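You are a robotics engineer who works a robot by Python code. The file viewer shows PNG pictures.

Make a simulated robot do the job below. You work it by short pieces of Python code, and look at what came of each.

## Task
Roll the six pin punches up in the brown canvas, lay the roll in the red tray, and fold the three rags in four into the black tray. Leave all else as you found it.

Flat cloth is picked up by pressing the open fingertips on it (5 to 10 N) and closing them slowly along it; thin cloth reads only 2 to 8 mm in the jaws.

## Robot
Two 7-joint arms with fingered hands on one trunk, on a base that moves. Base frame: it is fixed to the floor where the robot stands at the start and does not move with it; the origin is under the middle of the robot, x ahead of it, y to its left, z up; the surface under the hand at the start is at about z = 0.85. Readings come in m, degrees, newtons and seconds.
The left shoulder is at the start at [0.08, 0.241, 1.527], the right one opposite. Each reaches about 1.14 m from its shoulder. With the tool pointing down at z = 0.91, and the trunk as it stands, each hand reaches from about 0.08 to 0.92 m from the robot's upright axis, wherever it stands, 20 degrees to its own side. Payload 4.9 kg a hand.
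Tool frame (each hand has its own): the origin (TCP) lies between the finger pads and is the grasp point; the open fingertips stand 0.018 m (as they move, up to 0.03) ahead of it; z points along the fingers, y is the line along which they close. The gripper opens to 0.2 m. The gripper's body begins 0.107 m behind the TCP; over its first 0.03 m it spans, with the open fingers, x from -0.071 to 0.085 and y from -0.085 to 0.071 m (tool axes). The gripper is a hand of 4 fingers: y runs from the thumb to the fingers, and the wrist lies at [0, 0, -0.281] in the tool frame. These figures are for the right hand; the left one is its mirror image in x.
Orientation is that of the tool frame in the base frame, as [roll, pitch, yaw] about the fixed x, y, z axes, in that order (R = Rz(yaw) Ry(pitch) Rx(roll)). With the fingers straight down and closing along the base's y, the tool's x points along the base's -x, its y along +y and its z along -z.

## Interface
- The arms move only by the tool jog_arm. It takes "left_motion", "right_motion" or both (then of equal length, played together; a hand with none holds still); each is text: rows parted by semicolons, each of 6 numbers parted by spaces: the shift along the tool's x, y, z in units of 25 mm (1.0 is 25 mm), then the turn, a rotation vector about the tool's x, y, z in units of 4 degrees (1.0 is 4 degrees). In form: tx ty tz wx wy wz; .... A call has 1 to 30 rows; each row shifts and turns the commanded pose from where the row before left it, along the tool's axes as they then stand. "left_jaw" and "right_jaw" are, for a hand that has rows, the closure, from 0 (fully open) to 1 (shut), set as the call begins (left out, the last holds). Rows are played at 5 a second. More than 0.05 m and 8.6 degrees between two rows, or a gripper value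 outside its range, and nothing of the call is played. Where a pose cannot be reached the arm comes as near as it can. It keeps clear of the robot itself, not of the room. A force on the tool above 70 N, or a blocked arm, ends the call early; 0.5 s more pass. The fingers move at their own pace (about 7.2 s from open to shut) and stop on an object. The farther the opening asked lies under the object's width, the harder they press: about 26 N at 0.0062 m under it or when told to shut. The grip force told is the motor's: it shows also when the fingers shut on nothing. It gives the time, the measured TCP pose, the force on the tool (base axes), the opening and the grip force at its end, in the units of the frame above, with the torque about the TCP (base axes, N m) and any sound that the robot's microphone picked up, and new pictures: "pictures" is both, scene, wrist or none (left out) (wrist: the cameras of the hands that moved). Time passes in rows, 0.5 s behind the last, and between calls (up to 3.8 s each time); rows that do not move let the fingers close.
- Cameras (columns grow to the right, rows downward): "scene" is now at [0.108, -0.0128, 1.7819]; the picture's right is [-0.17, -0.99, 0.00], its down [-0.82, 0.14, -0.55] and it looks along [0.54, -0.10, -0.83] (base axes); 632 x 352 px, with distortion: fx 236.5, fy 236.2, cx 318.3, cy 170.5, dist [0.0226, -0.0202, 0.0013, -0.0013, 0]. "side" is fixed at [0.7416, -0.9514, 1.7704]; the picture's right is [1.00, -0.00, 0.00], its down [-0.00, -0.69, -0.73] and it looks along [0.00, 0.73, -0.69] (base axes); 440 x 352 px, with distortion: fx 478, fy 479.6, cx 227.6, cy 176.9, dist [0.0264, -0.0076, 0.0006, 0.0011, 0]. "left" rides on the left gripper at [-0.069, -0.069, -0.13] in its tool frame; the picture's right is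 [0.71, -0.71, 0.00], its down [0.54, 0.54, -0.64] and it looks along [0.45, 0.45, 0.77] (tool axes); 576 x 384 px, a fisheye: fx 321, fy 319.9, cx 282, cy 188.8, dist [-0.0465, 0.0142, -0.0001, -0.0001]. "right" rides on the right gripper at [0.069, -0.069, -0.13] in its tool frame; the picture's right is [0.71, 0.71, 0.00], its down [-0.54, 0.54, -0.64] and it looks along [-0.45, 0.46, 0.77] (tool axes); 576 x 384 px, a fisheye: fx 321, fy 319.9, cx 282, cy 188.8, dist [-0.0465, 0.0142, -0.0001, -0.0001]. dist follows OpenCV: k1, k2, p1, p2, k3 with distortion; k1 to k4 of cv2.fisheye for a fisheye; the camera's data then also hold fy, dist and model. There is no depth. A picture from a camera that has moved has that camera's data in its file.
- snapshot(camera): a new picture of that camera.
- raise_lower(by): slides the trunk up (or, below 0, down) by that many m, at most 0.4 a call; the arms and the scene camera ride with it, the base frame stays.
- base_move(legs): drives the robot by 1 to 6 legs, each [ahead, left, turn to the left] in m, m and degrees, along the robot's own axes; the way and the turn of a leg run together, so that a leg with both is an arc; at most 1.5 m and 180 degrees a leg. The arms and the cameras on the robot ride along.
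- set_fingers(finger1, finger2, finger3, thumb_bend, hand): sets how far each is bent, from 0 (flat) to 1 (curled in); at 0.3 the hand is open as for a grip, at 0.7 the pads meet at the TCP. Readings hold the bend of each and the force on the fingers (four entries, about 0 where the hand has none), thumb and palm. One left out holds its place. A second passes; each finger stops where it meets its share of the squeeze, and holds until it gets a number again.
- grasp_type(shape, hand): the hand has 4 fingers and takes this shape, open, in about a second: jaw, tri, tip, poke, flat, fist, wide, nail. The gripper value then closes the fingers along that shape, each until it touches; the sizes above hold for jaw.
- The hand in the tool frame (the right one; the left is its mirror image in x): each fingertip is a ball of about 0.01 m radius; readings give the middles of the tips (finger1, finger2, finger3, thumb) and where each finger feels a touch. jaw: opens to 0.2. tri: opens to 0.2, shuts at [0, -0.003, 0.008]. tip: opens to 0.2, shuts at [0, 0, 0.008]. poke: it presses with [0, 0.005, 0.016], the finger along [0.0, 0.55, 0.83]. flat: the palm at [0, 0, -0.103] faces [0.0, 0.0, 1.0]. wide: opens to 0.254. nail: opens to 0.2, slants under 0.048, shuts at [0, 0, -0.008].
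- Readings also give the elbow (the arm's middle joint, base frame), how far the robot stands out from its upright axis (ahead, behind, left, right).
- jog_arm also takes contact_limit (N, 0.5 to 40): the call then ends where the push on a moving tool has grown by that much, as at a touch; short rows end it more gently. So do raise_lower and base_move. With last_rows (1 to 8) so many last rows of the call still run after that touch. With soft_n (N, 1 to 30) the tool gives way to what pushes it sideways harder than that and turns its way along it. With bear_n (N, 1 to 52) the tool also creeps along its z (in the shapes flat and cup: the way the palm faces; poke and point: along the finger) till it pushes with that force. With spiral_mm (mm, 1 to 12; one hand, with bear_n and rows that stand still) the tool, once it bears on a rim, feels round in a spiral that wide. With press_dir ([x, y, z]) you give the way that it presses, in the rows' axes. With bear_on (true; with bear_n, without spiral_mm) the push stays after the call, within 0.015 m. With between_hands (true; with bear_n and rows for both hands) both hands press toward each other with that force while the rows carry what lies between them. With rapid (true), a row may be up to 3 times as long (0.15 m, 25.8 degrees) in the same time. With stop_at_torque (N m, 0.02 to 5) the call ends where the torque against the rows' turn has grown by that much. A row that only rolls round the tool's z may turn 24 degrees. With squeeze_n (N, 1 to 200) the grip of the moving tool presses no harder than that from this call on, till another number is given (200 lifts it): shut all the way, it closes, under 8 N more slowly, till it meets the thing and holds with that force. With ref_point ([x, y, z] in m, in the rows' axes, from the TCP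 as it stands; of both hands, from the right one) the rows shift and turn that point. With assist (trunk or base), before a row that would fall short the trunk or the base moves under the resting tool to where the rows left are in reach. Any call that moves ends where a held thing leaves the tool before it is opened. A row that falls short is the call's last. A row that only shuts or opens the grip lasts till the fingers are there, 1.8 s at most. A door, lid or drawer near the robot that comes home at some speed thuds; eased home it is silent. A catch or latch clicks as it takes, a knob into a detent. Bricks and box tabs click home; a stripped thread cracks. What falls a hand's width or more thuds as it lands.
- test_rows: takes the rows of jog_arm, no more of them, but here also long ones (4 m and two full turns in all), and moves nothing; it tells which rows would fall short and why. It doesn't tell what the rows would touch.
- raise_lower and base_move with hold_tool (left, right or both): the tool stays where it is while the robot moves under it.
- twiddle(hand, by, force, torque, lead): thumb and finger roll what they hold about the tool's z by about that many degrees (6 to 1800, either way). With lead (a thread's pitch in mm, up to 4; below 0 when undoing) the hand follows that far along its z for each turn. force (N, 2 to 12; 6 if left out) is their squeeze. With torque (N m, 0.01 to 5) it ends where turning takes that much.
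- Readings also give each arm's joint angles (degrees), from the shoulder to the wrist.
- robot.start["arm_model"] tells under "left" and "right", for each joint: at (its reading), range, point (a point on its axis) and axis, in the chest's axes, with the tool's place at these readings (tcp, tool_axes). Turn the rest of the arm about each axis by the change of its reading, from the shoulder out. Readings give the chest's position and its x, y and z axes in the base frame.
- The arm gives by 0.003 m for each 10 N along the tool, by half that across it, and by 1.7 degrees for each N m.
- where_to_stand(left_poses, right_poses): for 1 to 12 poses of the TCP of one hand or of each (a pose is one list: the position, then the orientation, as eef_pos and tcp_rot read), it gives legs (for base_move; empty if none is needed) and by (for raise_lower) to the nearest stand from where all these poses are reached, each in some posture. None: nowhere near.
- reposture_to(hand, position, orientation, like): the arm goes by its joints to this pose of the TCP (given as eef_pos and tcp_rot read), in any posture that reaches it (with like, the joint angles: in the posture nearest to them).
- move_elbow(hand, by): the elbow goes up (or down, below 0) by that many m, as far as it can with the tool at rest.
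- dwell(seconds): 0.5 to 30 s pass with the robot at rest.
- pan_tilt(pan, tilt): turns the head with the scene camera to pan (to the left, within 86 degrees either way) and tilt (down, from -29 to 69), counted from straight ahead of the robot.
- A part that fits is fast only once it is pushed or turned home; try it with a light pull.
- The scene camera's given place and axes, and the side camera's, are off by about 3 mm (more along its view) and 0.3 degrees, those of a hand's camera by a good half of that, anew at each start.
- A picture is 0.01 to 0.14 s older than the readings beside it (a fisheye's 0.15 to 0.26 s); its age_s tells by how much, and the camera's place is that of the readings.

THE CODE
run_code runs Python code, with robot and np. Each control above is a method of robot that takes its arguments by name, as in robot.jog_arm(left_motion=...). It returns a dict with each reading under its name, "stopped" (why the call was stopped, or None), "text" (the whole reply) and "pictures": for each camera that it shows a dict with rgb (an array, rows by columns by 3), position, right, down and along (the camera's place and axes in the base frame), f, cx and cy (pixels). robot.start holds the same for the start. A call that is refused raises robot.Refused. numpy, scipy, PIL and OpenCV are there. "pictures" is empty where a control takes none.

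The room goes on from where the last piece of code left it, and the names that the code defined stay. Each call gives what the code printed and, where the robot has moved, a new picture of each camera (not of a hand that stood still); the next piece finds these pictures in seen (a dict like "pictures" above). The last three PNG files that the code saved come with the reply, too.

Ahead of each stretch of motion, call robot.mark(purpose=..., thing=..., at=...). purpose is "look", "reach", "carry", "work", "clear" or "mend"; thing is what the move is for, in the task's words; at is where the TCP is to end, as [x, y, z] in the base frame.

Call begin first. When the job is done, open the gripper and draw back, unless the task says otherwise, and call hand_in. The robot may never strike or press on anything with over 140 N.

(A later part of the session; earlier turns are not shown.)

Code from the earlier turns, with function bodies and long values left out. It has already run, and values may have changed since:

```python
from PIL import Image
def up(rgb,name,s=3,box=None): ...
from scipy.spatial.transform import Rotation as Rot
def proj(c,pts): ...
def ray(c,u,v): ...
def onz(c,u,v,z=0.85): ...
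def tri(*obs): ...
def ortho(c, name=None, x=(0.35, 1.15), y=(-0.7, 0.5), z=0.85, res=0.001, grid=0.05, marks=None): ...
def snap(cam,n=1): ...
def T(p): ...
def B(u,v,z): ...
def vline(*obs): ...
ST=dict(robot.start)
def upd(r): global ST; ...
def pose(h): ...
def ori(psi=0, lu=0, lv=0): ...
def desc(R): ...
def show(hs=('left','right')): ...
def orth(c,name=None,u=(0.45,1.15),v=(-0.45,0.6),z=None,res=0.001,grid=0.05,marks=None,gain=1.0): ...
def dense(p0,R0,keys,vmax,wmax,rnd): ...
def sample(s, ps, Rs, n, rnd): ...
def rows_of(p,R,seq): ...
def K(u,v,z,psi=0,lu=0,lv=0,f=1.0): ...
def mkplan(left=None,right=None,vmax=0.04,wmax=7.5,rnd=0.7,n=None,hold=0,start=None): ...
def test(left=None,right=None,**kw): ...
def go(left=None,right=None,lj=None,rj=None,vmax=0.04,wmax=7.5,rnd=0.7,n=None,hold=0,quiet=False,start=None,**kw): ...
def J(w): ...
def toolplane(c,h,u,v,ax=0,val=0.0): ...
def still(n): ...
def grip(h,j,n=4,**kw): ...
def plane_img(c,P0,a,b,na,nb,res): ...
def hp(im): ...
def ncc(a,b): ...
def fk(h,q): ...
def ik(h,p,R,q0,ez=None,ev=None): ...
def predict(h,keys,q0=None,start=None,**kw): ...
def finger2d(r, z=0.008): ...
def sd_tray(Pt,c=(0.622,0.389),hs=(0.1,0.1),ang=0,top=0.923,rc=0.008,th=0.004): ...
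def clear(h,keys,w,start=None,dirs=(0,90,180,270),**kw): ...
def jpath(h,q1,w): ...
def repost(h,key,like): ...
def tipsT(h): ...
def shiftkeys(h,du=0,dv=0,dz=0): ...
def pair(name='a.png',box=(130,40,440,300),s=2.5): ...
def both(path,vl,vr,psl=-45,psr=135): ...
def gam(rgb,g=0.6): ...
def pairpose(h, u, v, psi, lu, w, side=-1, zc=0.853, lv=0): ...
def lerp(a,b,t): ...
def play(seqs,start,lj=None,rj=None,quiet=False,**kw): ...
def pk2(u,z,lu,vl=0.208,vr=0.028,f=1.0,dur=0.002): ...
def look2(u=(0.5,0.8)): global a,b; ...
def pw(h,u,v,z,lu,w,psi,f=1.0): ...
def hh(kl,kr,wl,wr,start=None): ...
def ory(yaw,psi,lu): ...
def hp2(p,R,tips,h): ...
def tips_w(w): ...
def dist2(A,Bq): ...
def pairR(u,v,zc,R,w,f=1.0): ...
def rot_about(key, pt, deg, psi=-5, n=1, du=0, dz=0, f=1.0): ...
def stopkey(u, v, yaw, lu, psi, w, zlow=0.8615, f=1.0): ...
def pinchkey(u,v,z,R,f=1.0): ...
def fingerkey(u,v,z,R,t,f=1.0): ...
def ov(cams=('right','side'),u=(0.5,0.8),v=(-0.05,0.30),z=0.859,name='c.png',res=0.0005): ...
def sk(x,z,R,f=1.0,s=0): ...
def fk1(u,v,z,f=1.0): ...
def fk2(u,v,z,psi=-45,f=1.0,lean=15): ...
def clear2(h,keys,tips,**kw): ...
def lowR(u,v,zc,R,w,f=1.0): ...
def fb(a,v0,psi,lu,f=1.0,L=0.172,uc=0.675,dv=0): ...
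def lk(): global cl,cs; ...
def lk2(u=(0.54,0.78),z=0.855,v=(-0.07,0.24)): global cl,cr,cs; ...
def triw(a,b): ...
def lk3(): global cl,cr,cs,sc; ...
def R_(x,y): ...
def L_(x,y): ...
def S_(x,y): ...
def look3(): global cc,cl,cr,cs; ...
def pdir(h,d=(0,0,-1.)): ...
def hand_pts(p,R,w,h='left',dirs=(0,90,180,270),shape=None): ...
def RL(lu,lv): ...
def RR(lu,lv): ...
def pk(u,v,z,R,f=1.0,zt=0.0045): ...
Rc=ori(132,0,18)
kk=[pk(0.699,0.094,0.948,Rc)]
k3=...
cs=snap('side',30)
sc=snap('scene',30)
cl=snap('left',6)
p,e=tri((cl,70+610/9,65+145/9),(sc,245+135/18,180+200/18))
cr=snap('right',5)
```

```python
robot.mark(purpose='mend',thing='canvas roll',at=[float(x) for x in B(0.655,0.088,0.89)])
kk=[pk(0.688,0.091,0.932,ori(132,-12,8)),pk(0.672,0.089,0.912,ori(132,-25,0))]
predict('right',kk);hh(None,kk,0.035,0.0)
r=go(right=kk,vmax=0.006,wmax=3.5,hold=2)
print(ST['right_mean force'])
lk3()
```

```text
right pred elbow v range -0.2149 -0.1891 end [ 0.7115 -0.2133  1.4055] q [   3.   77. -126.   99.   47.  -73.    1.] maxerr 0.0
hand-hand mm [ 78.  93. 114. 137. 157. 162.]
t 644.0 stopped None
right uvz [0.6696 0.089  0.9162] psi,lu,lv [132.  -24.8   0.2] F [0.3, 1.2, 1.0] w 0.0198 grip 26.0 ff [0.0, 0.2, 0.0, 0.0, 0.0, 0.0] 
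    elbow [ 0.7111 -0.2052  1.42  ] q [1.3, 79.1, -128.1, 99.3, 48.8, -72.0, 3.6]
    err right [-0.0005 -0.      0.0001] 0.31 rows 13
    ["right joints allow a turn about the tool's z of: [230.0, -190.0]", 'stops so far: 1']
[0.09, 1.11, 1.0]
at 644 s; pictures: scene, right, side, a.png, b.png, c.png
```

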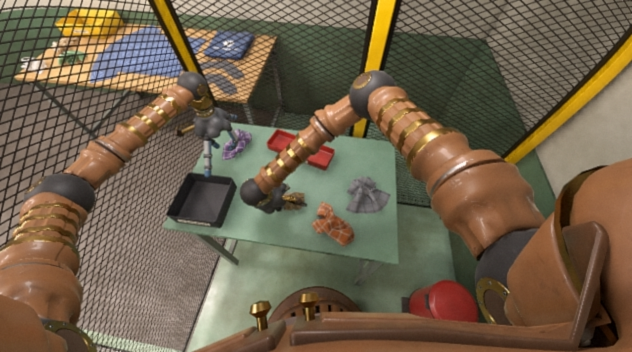

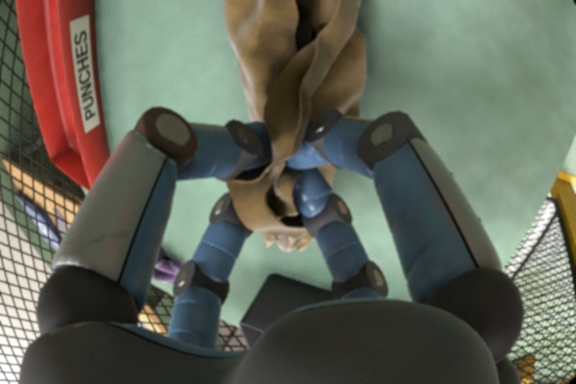

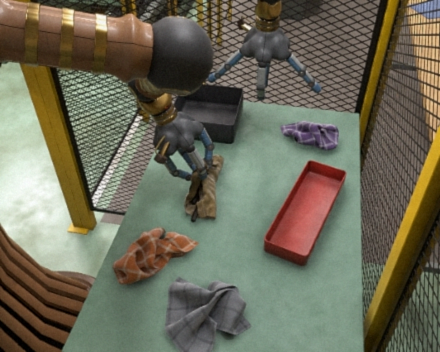

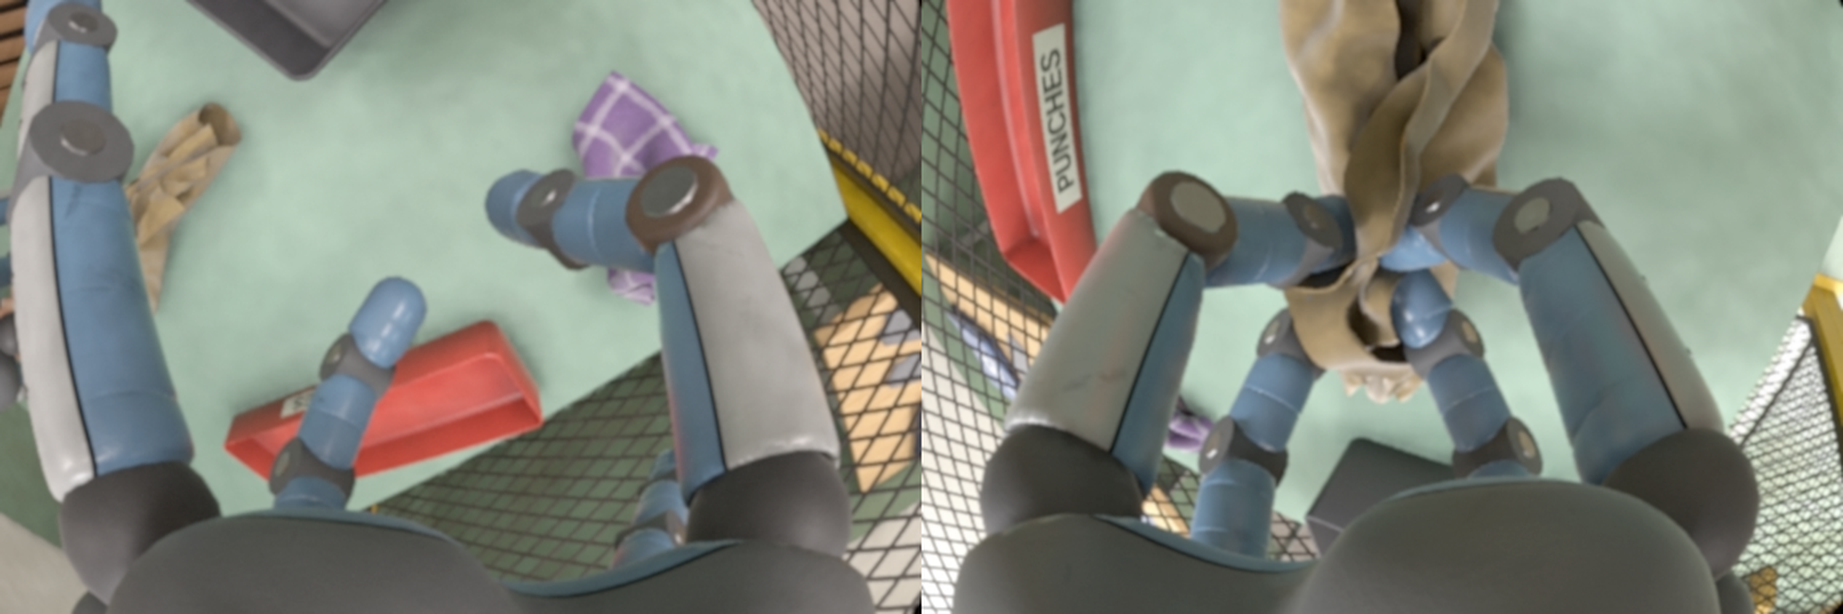

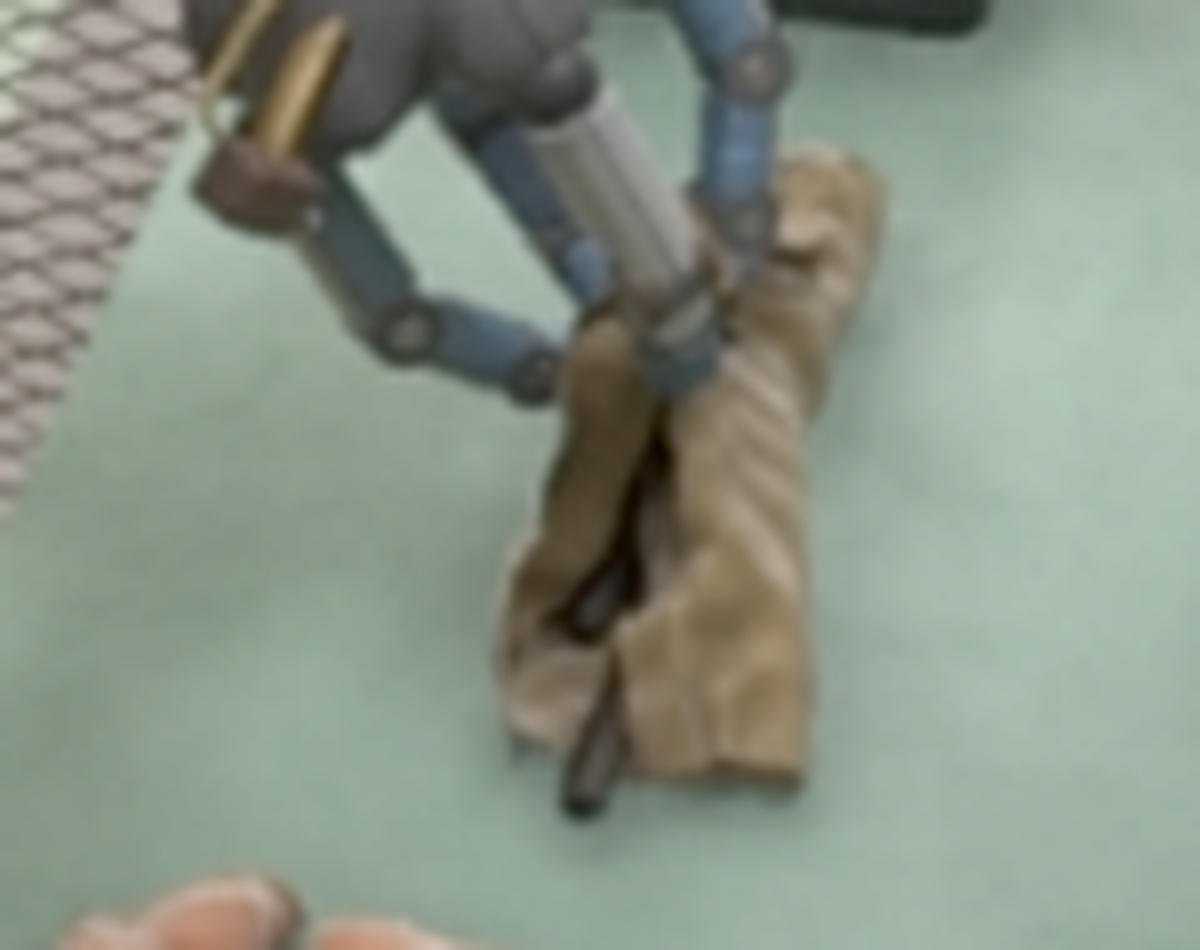

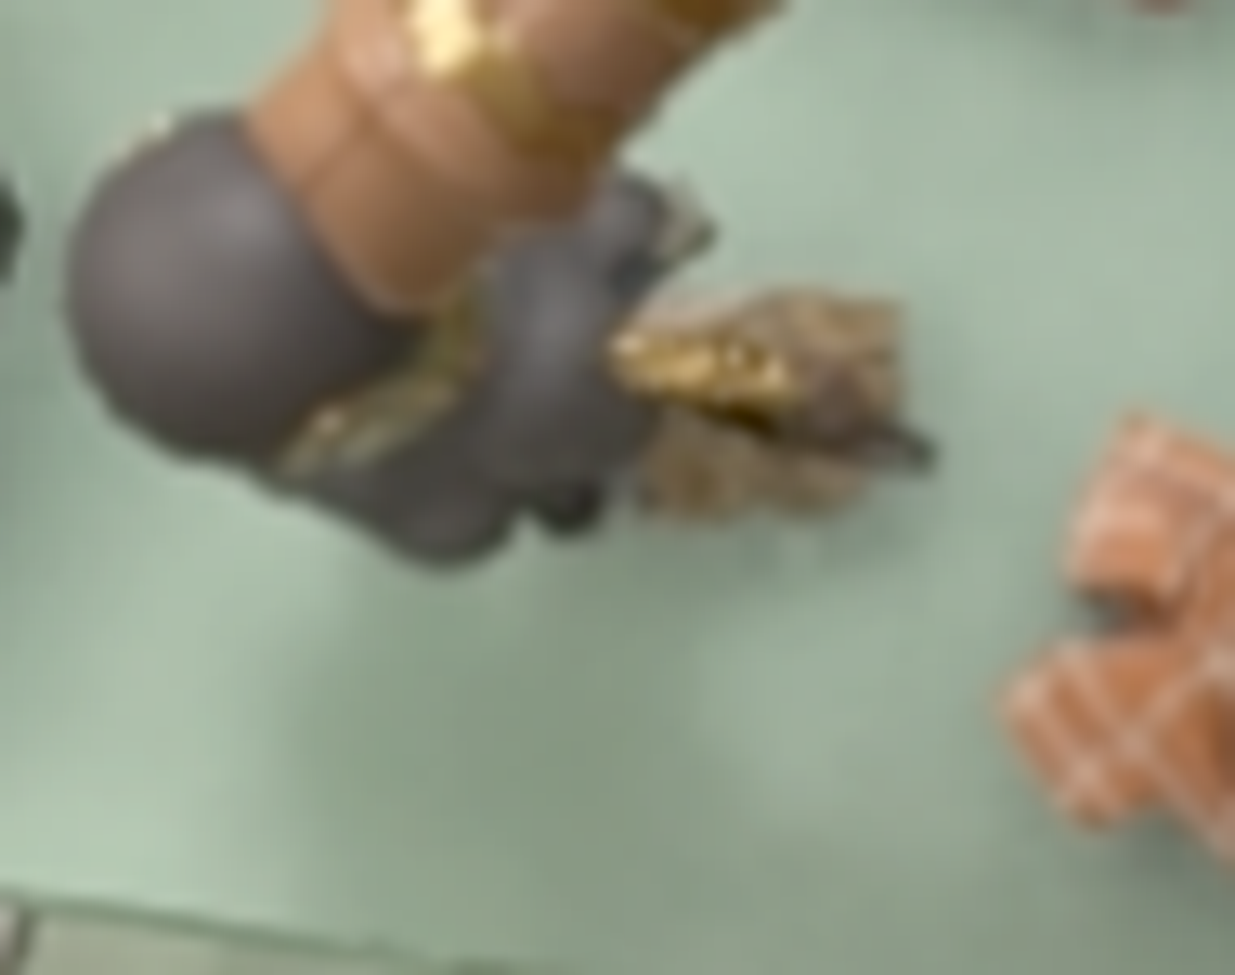

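```python
cs=snap('side',20)
Image.fromarray(np.hstack([orth(c,None,u=(0.58,0.78),v=(-0.05,0.27),z=0.86,res=0.0005,gain=1.5,grid=0.02,marks=tipsT('right')) for c in (cl,cr,cs)])).save('c.png')
up(gam(cr['rgb'],0.55),'a.png',4.5,(190,0,400,270))
up(gam(cl['rgb'],0.55),'b.png',8,(65,50,175,200))
```

```text
at 644 s; pictures: c.png, a.png, b.png
```

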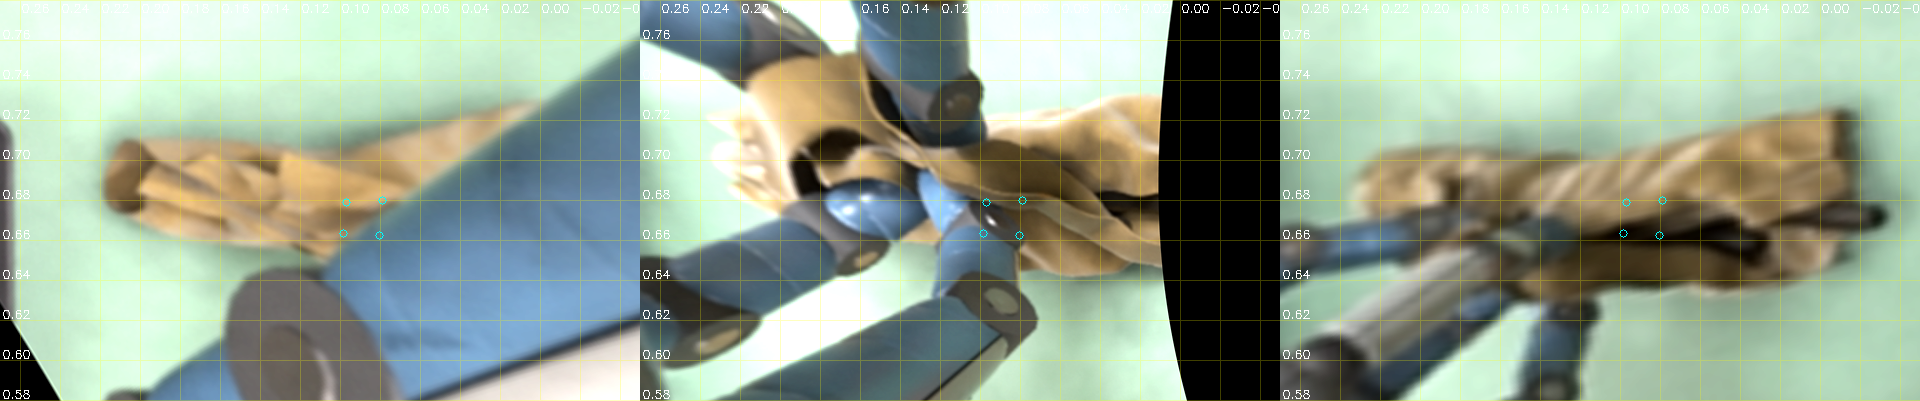

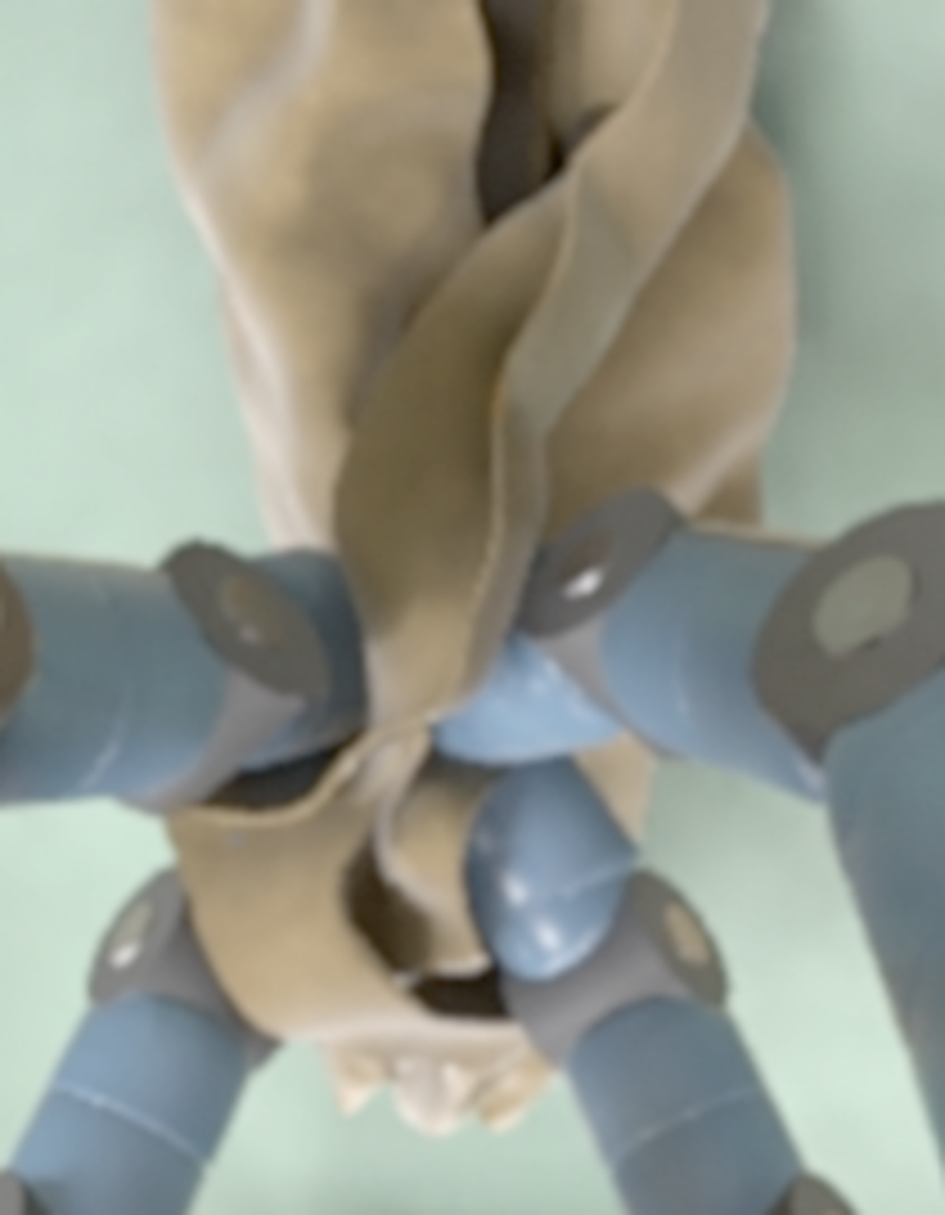

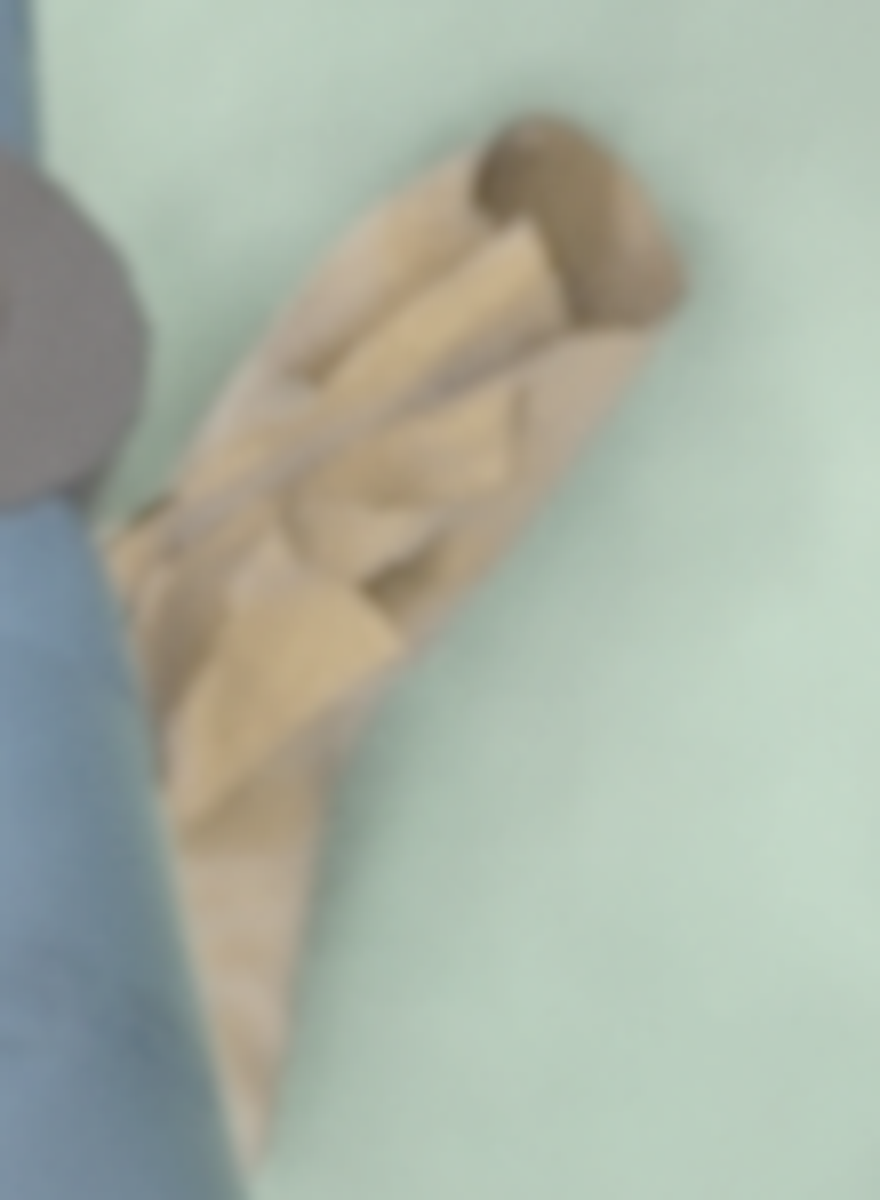

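```python
kk=[pk(0.648,0.088,0.902,ori(132,-33,0)),pk(0.625,0.087,0.889,ori(132,-38,0))]
predict('right',kk);clear('right',kk,0.02)
r=go(right=kk,vmax=0.006,wmax=3.5,hold=2)
print(ST['right_mean force'])
lk3()
```

```text
right pred elbow v range -0.1948 -0.1469 end [ 0.6696 -0.1469  1.3764] q [  -8.   74. -132.   98.   39.  -85.   17.] maxerr 0.0
right clearance mm black,red,table,lfence,bfence [140.6 203.5  15.6 414.4 432.2] at rows [0 0 3 0 0]
t 646.7 stopped None
right uvz [0.6225 0.0862 0.8922] psi,lu,lv [131.9 -37.9   0. ] F [0.5, 0.2, 0.6] w 0.0198 grip 25.6 ff [0.1, 0.1, 0.1, 0.0, 0.1, 0.0] 
    elbow [ 0.6696 -0.1497  1.377 ] q [-7.9, 73.5, -132.2, 98.8, 38.6, -85.1, 17.3]
    err right [ 0.0003 -0.0008 -0.0003] 0.11 rows 13
    ["right joints allow a turn about the tool's z of: [230.0, -200.0]", 'stops so far: 1']
[0.28, 0.19, 0.48]
at 647 s; pictures: scene, right, side, a.png, b.png, c.png
```

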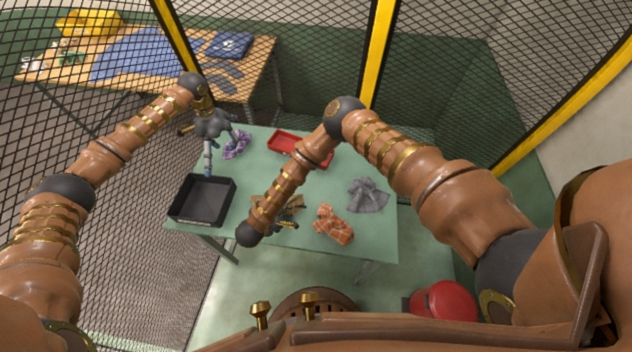

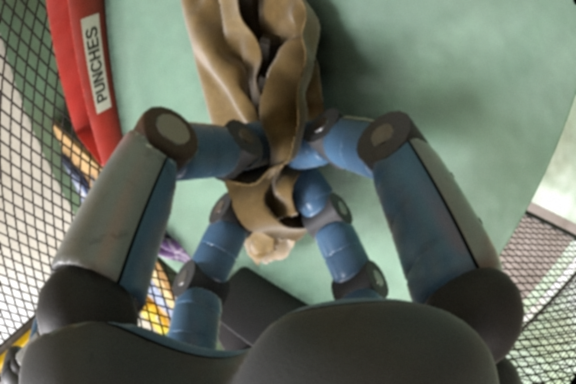

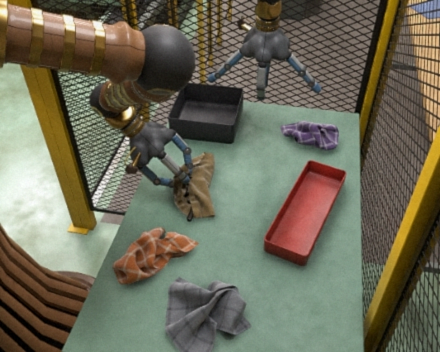

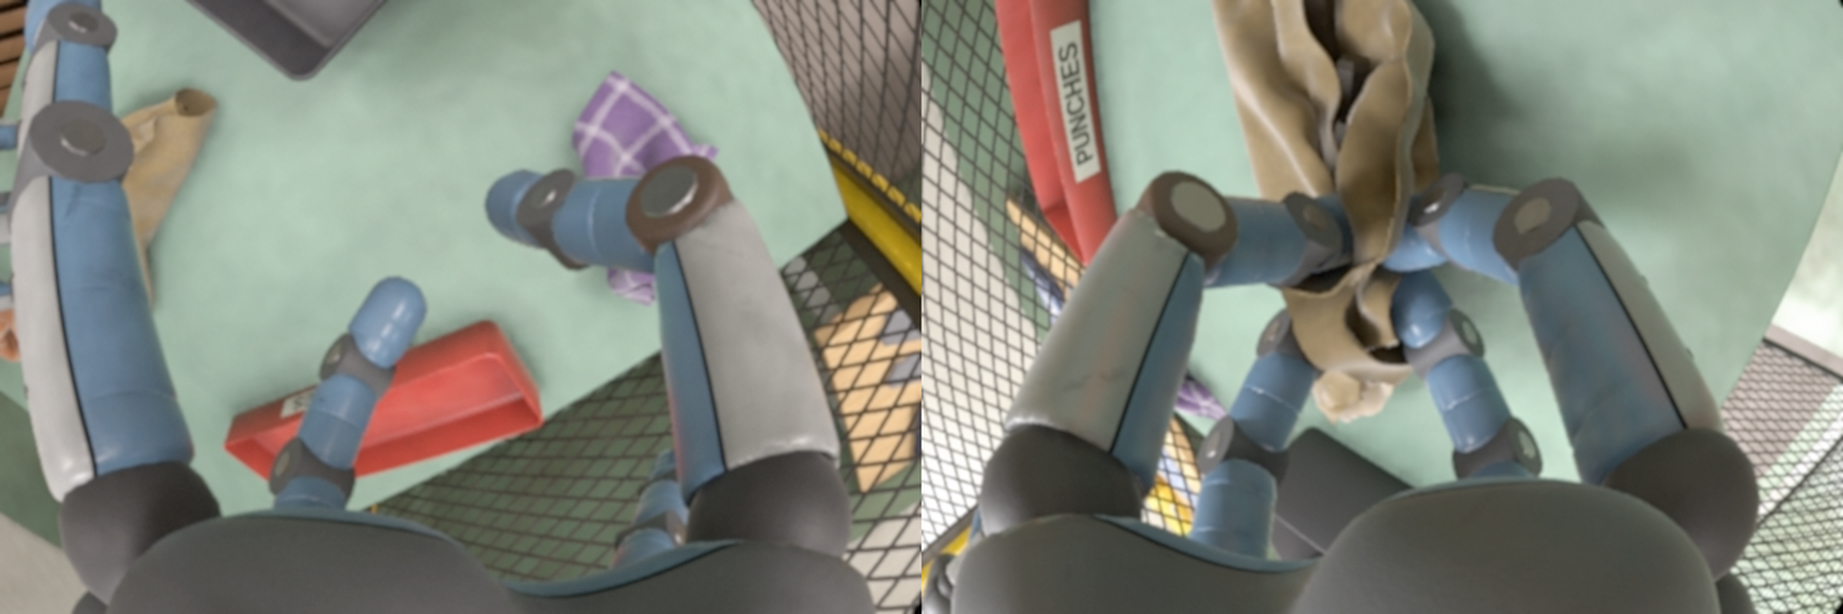

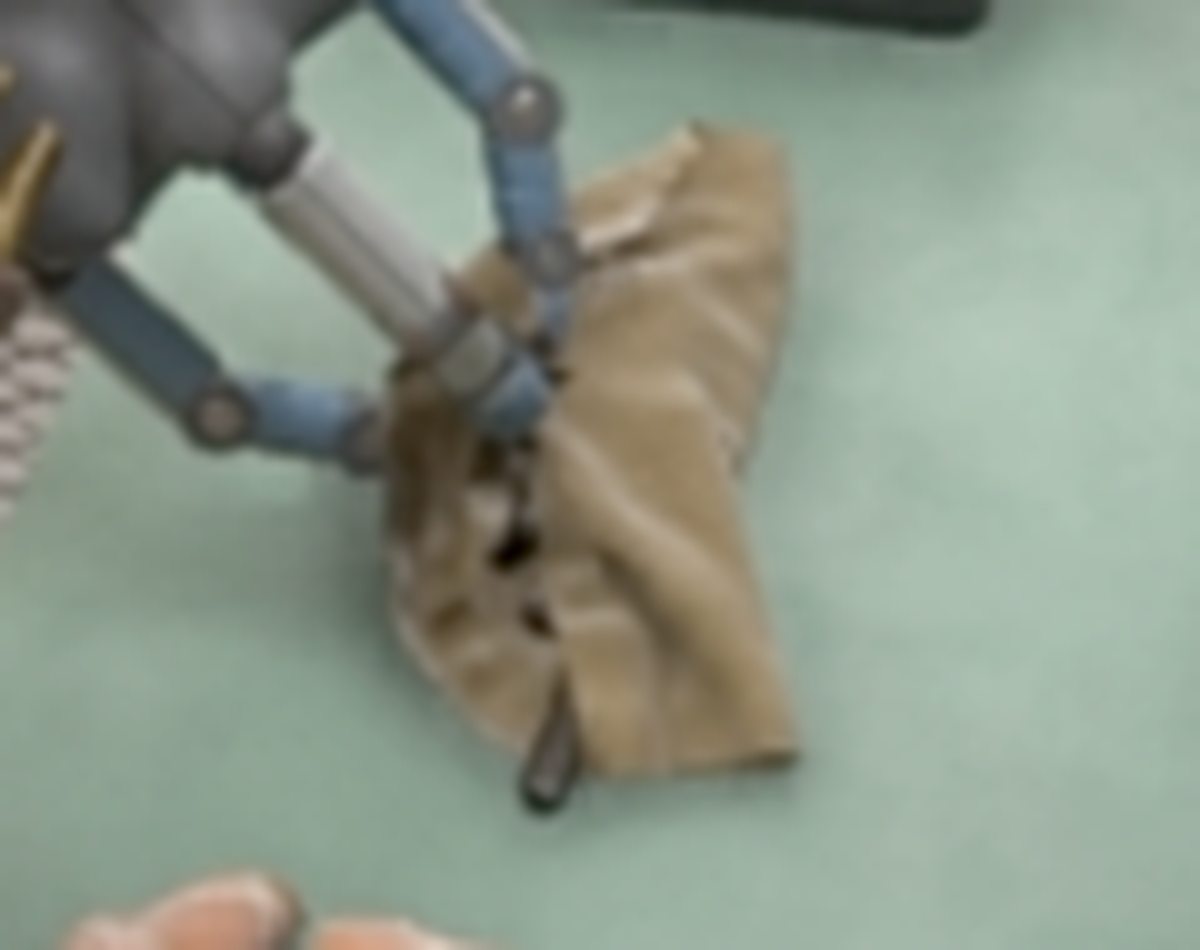

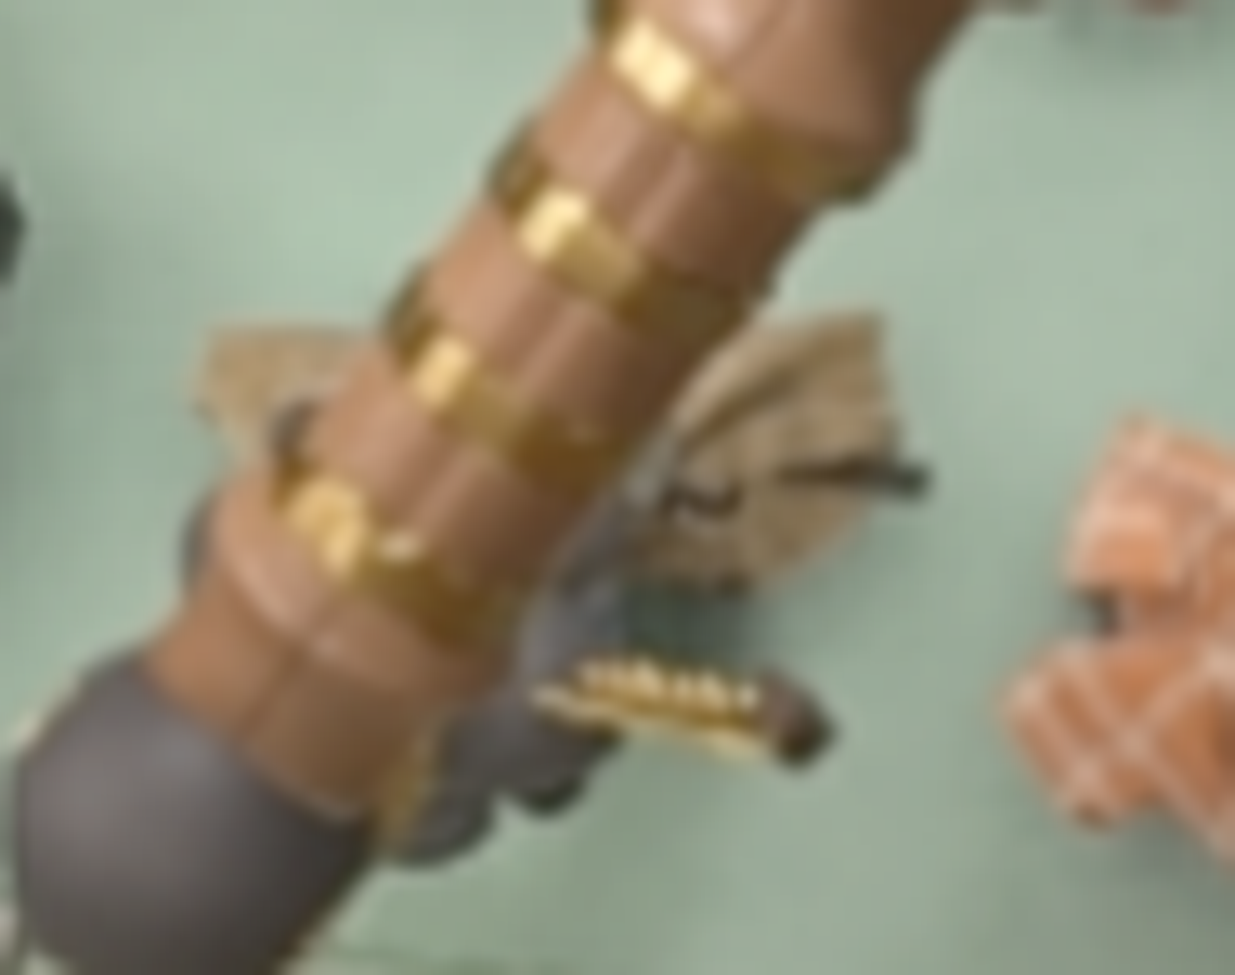

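```python
kk=[pk(0.624,0.087,0.8885,ori(132,-38,0),0.03),pk(0.585,0.087,0.886,ori(132,-36,0))]
clear('right',kk,0.034)
r=go(right=kk,rj=J(0.034),vmax=0.007,wmax=3.5,hold=1)
print(ST['right_fingertips'])
lk3()
```

```text
right clearance mm black,red,table,lfence,bfence [139.  237.3   9.9 415.  472.8] at rows [2 0 3 3 0]
t 650.7 stopped None
right uvz [0.5827 0.0878 0.8895] psi,lu,lv [ 1.318e+02 -3.620e+01 -1.000e-01] F [-1.2, 0.4, -0.9] w 0.0343 grip 0.1 ff [0.0, 0.1, 0.1, 0.0, 0.0, 0.0] 
    elbow [ 0.6586 -0.1395  1.366 ] q [-9.7, 72.2, -131.1, 100.3, 39.4, -86.9, 19.3]
    err right [ 0.0003  0.0008 -0.0001] 0.34 rows 16
    ["right joints allow a turn about the tool's z of: [230.0, -200.0]", 'stops so far: 1']
[[0.0264, 0.0, 0.0076], [-0.0003, 0.0273, 0.0086], [-0.026, 0.0, 0.0081], [0.0, -0.0267, 0.0072]]
at 651 s; pictures: scene, right, side, a.png, b.png, c.png
```

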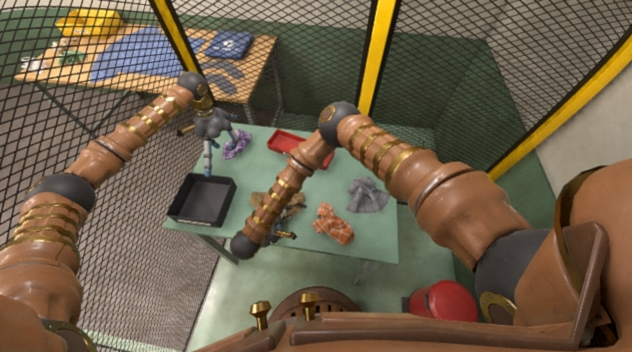

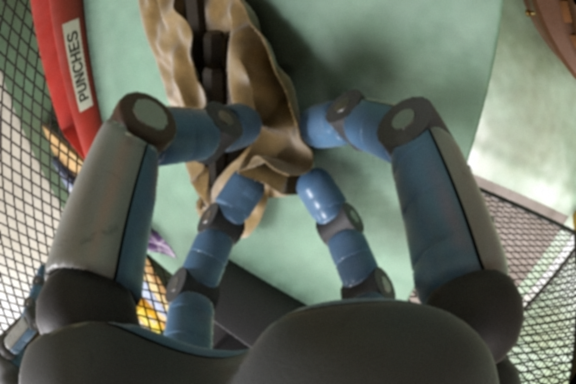

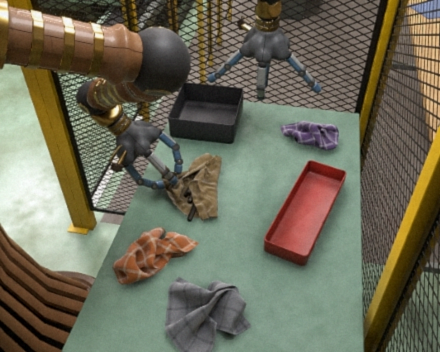

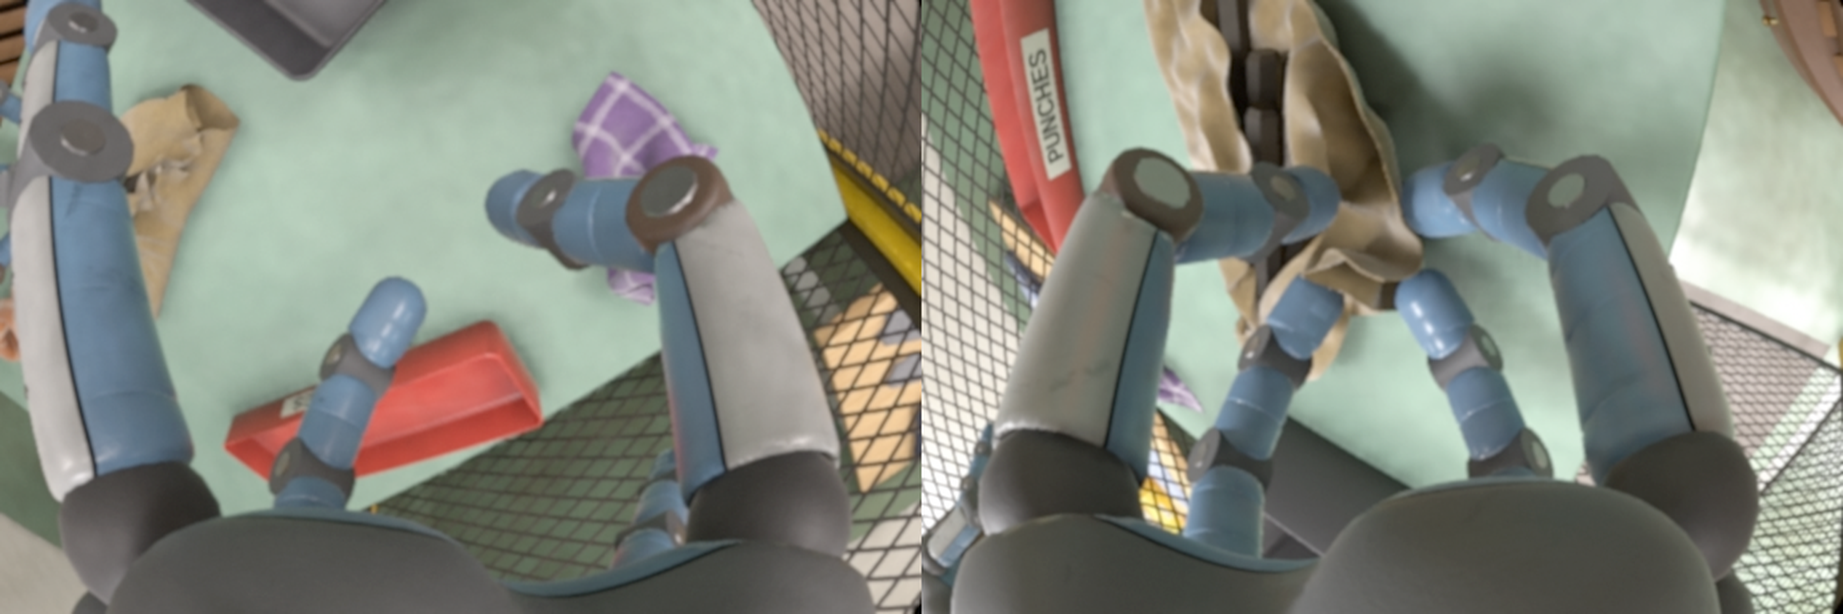

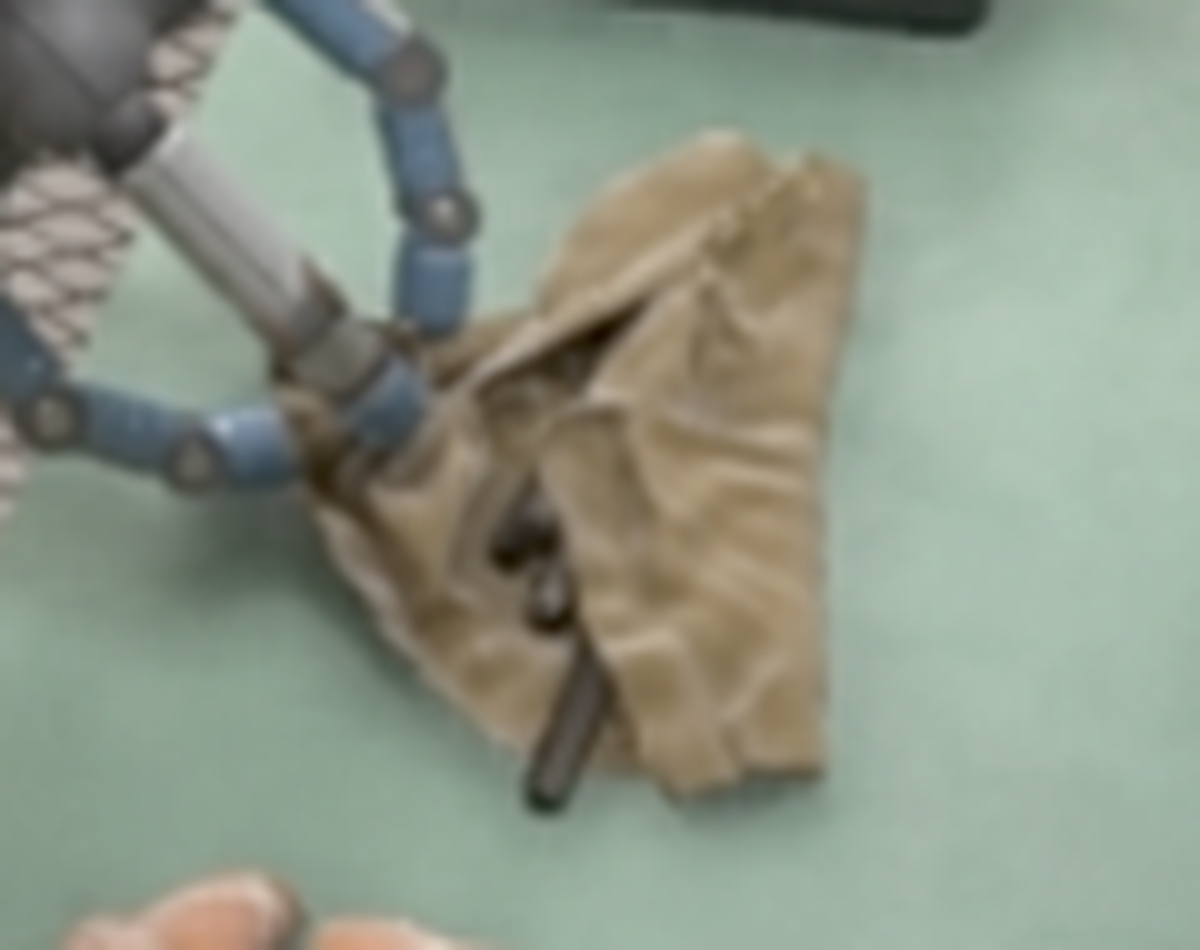

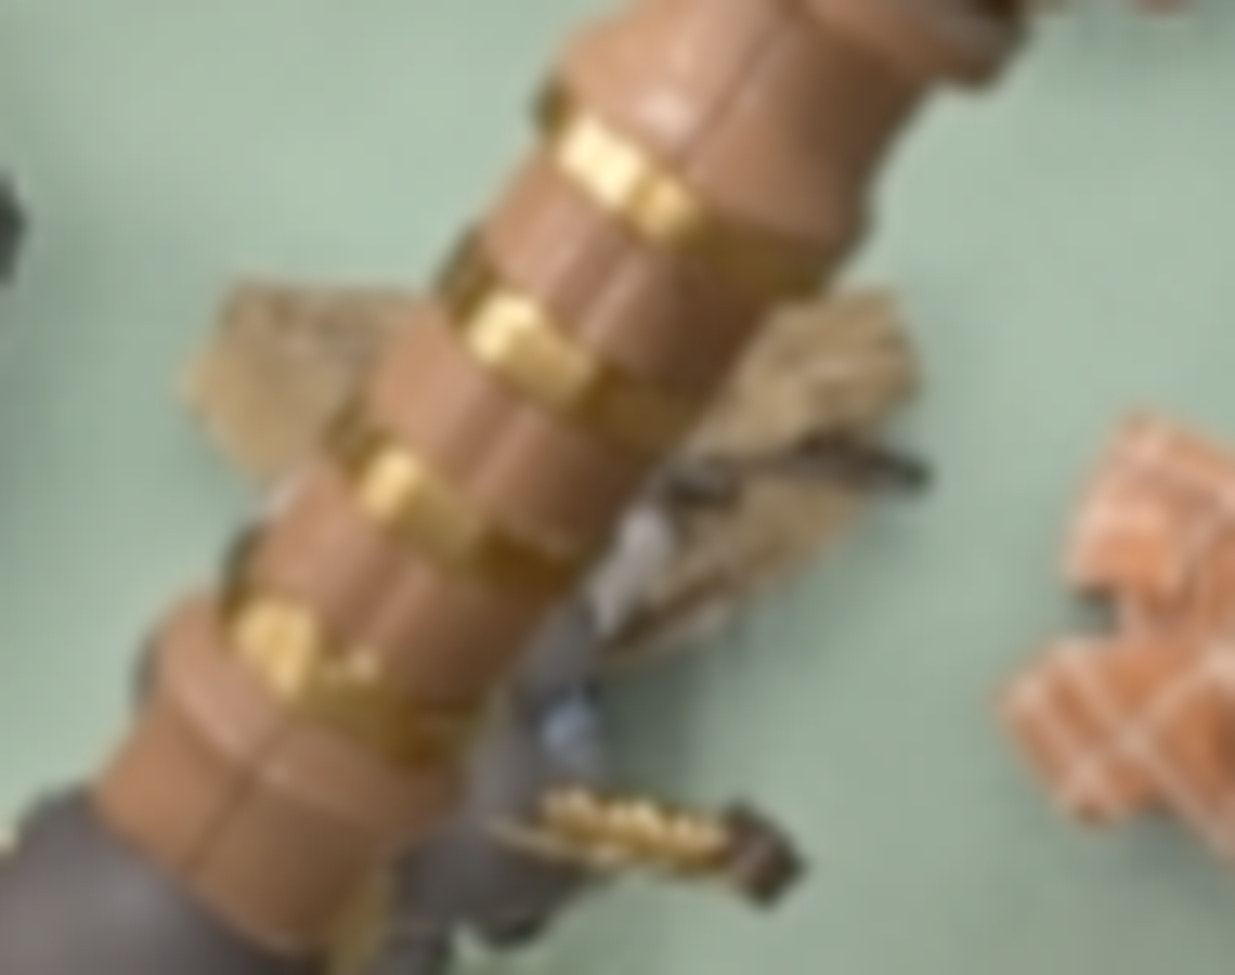

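```python
cs=snap('side',20)
Image.fromarray(np.hstack([orth(c,None,u=(0.52,0.76),v=(-0.05,0.27),z=0.86,res=0.0005,gain=1.5,grid=0.02,marks=tipsT('right')) for c in (cl,cr,cs)])).save('c.png')
up(gam(cr['rgb'],0.55),'a.png',5,(130,0,360,250))
up(gam(cs['rgb'],0.6),'b.png',15,(155,145,230,228))
print(tipsT('right'))
```

```text
[array([0.5713, 0.0702, 0.8717]), array([0.5733, 0.1084, 0.872 ]), array([0.6031, 0.1051, 0.8944]), array([0.6013, 0.0679, 0.8942])]
at 651 s; pictures: c.png, a.png, b.png
```

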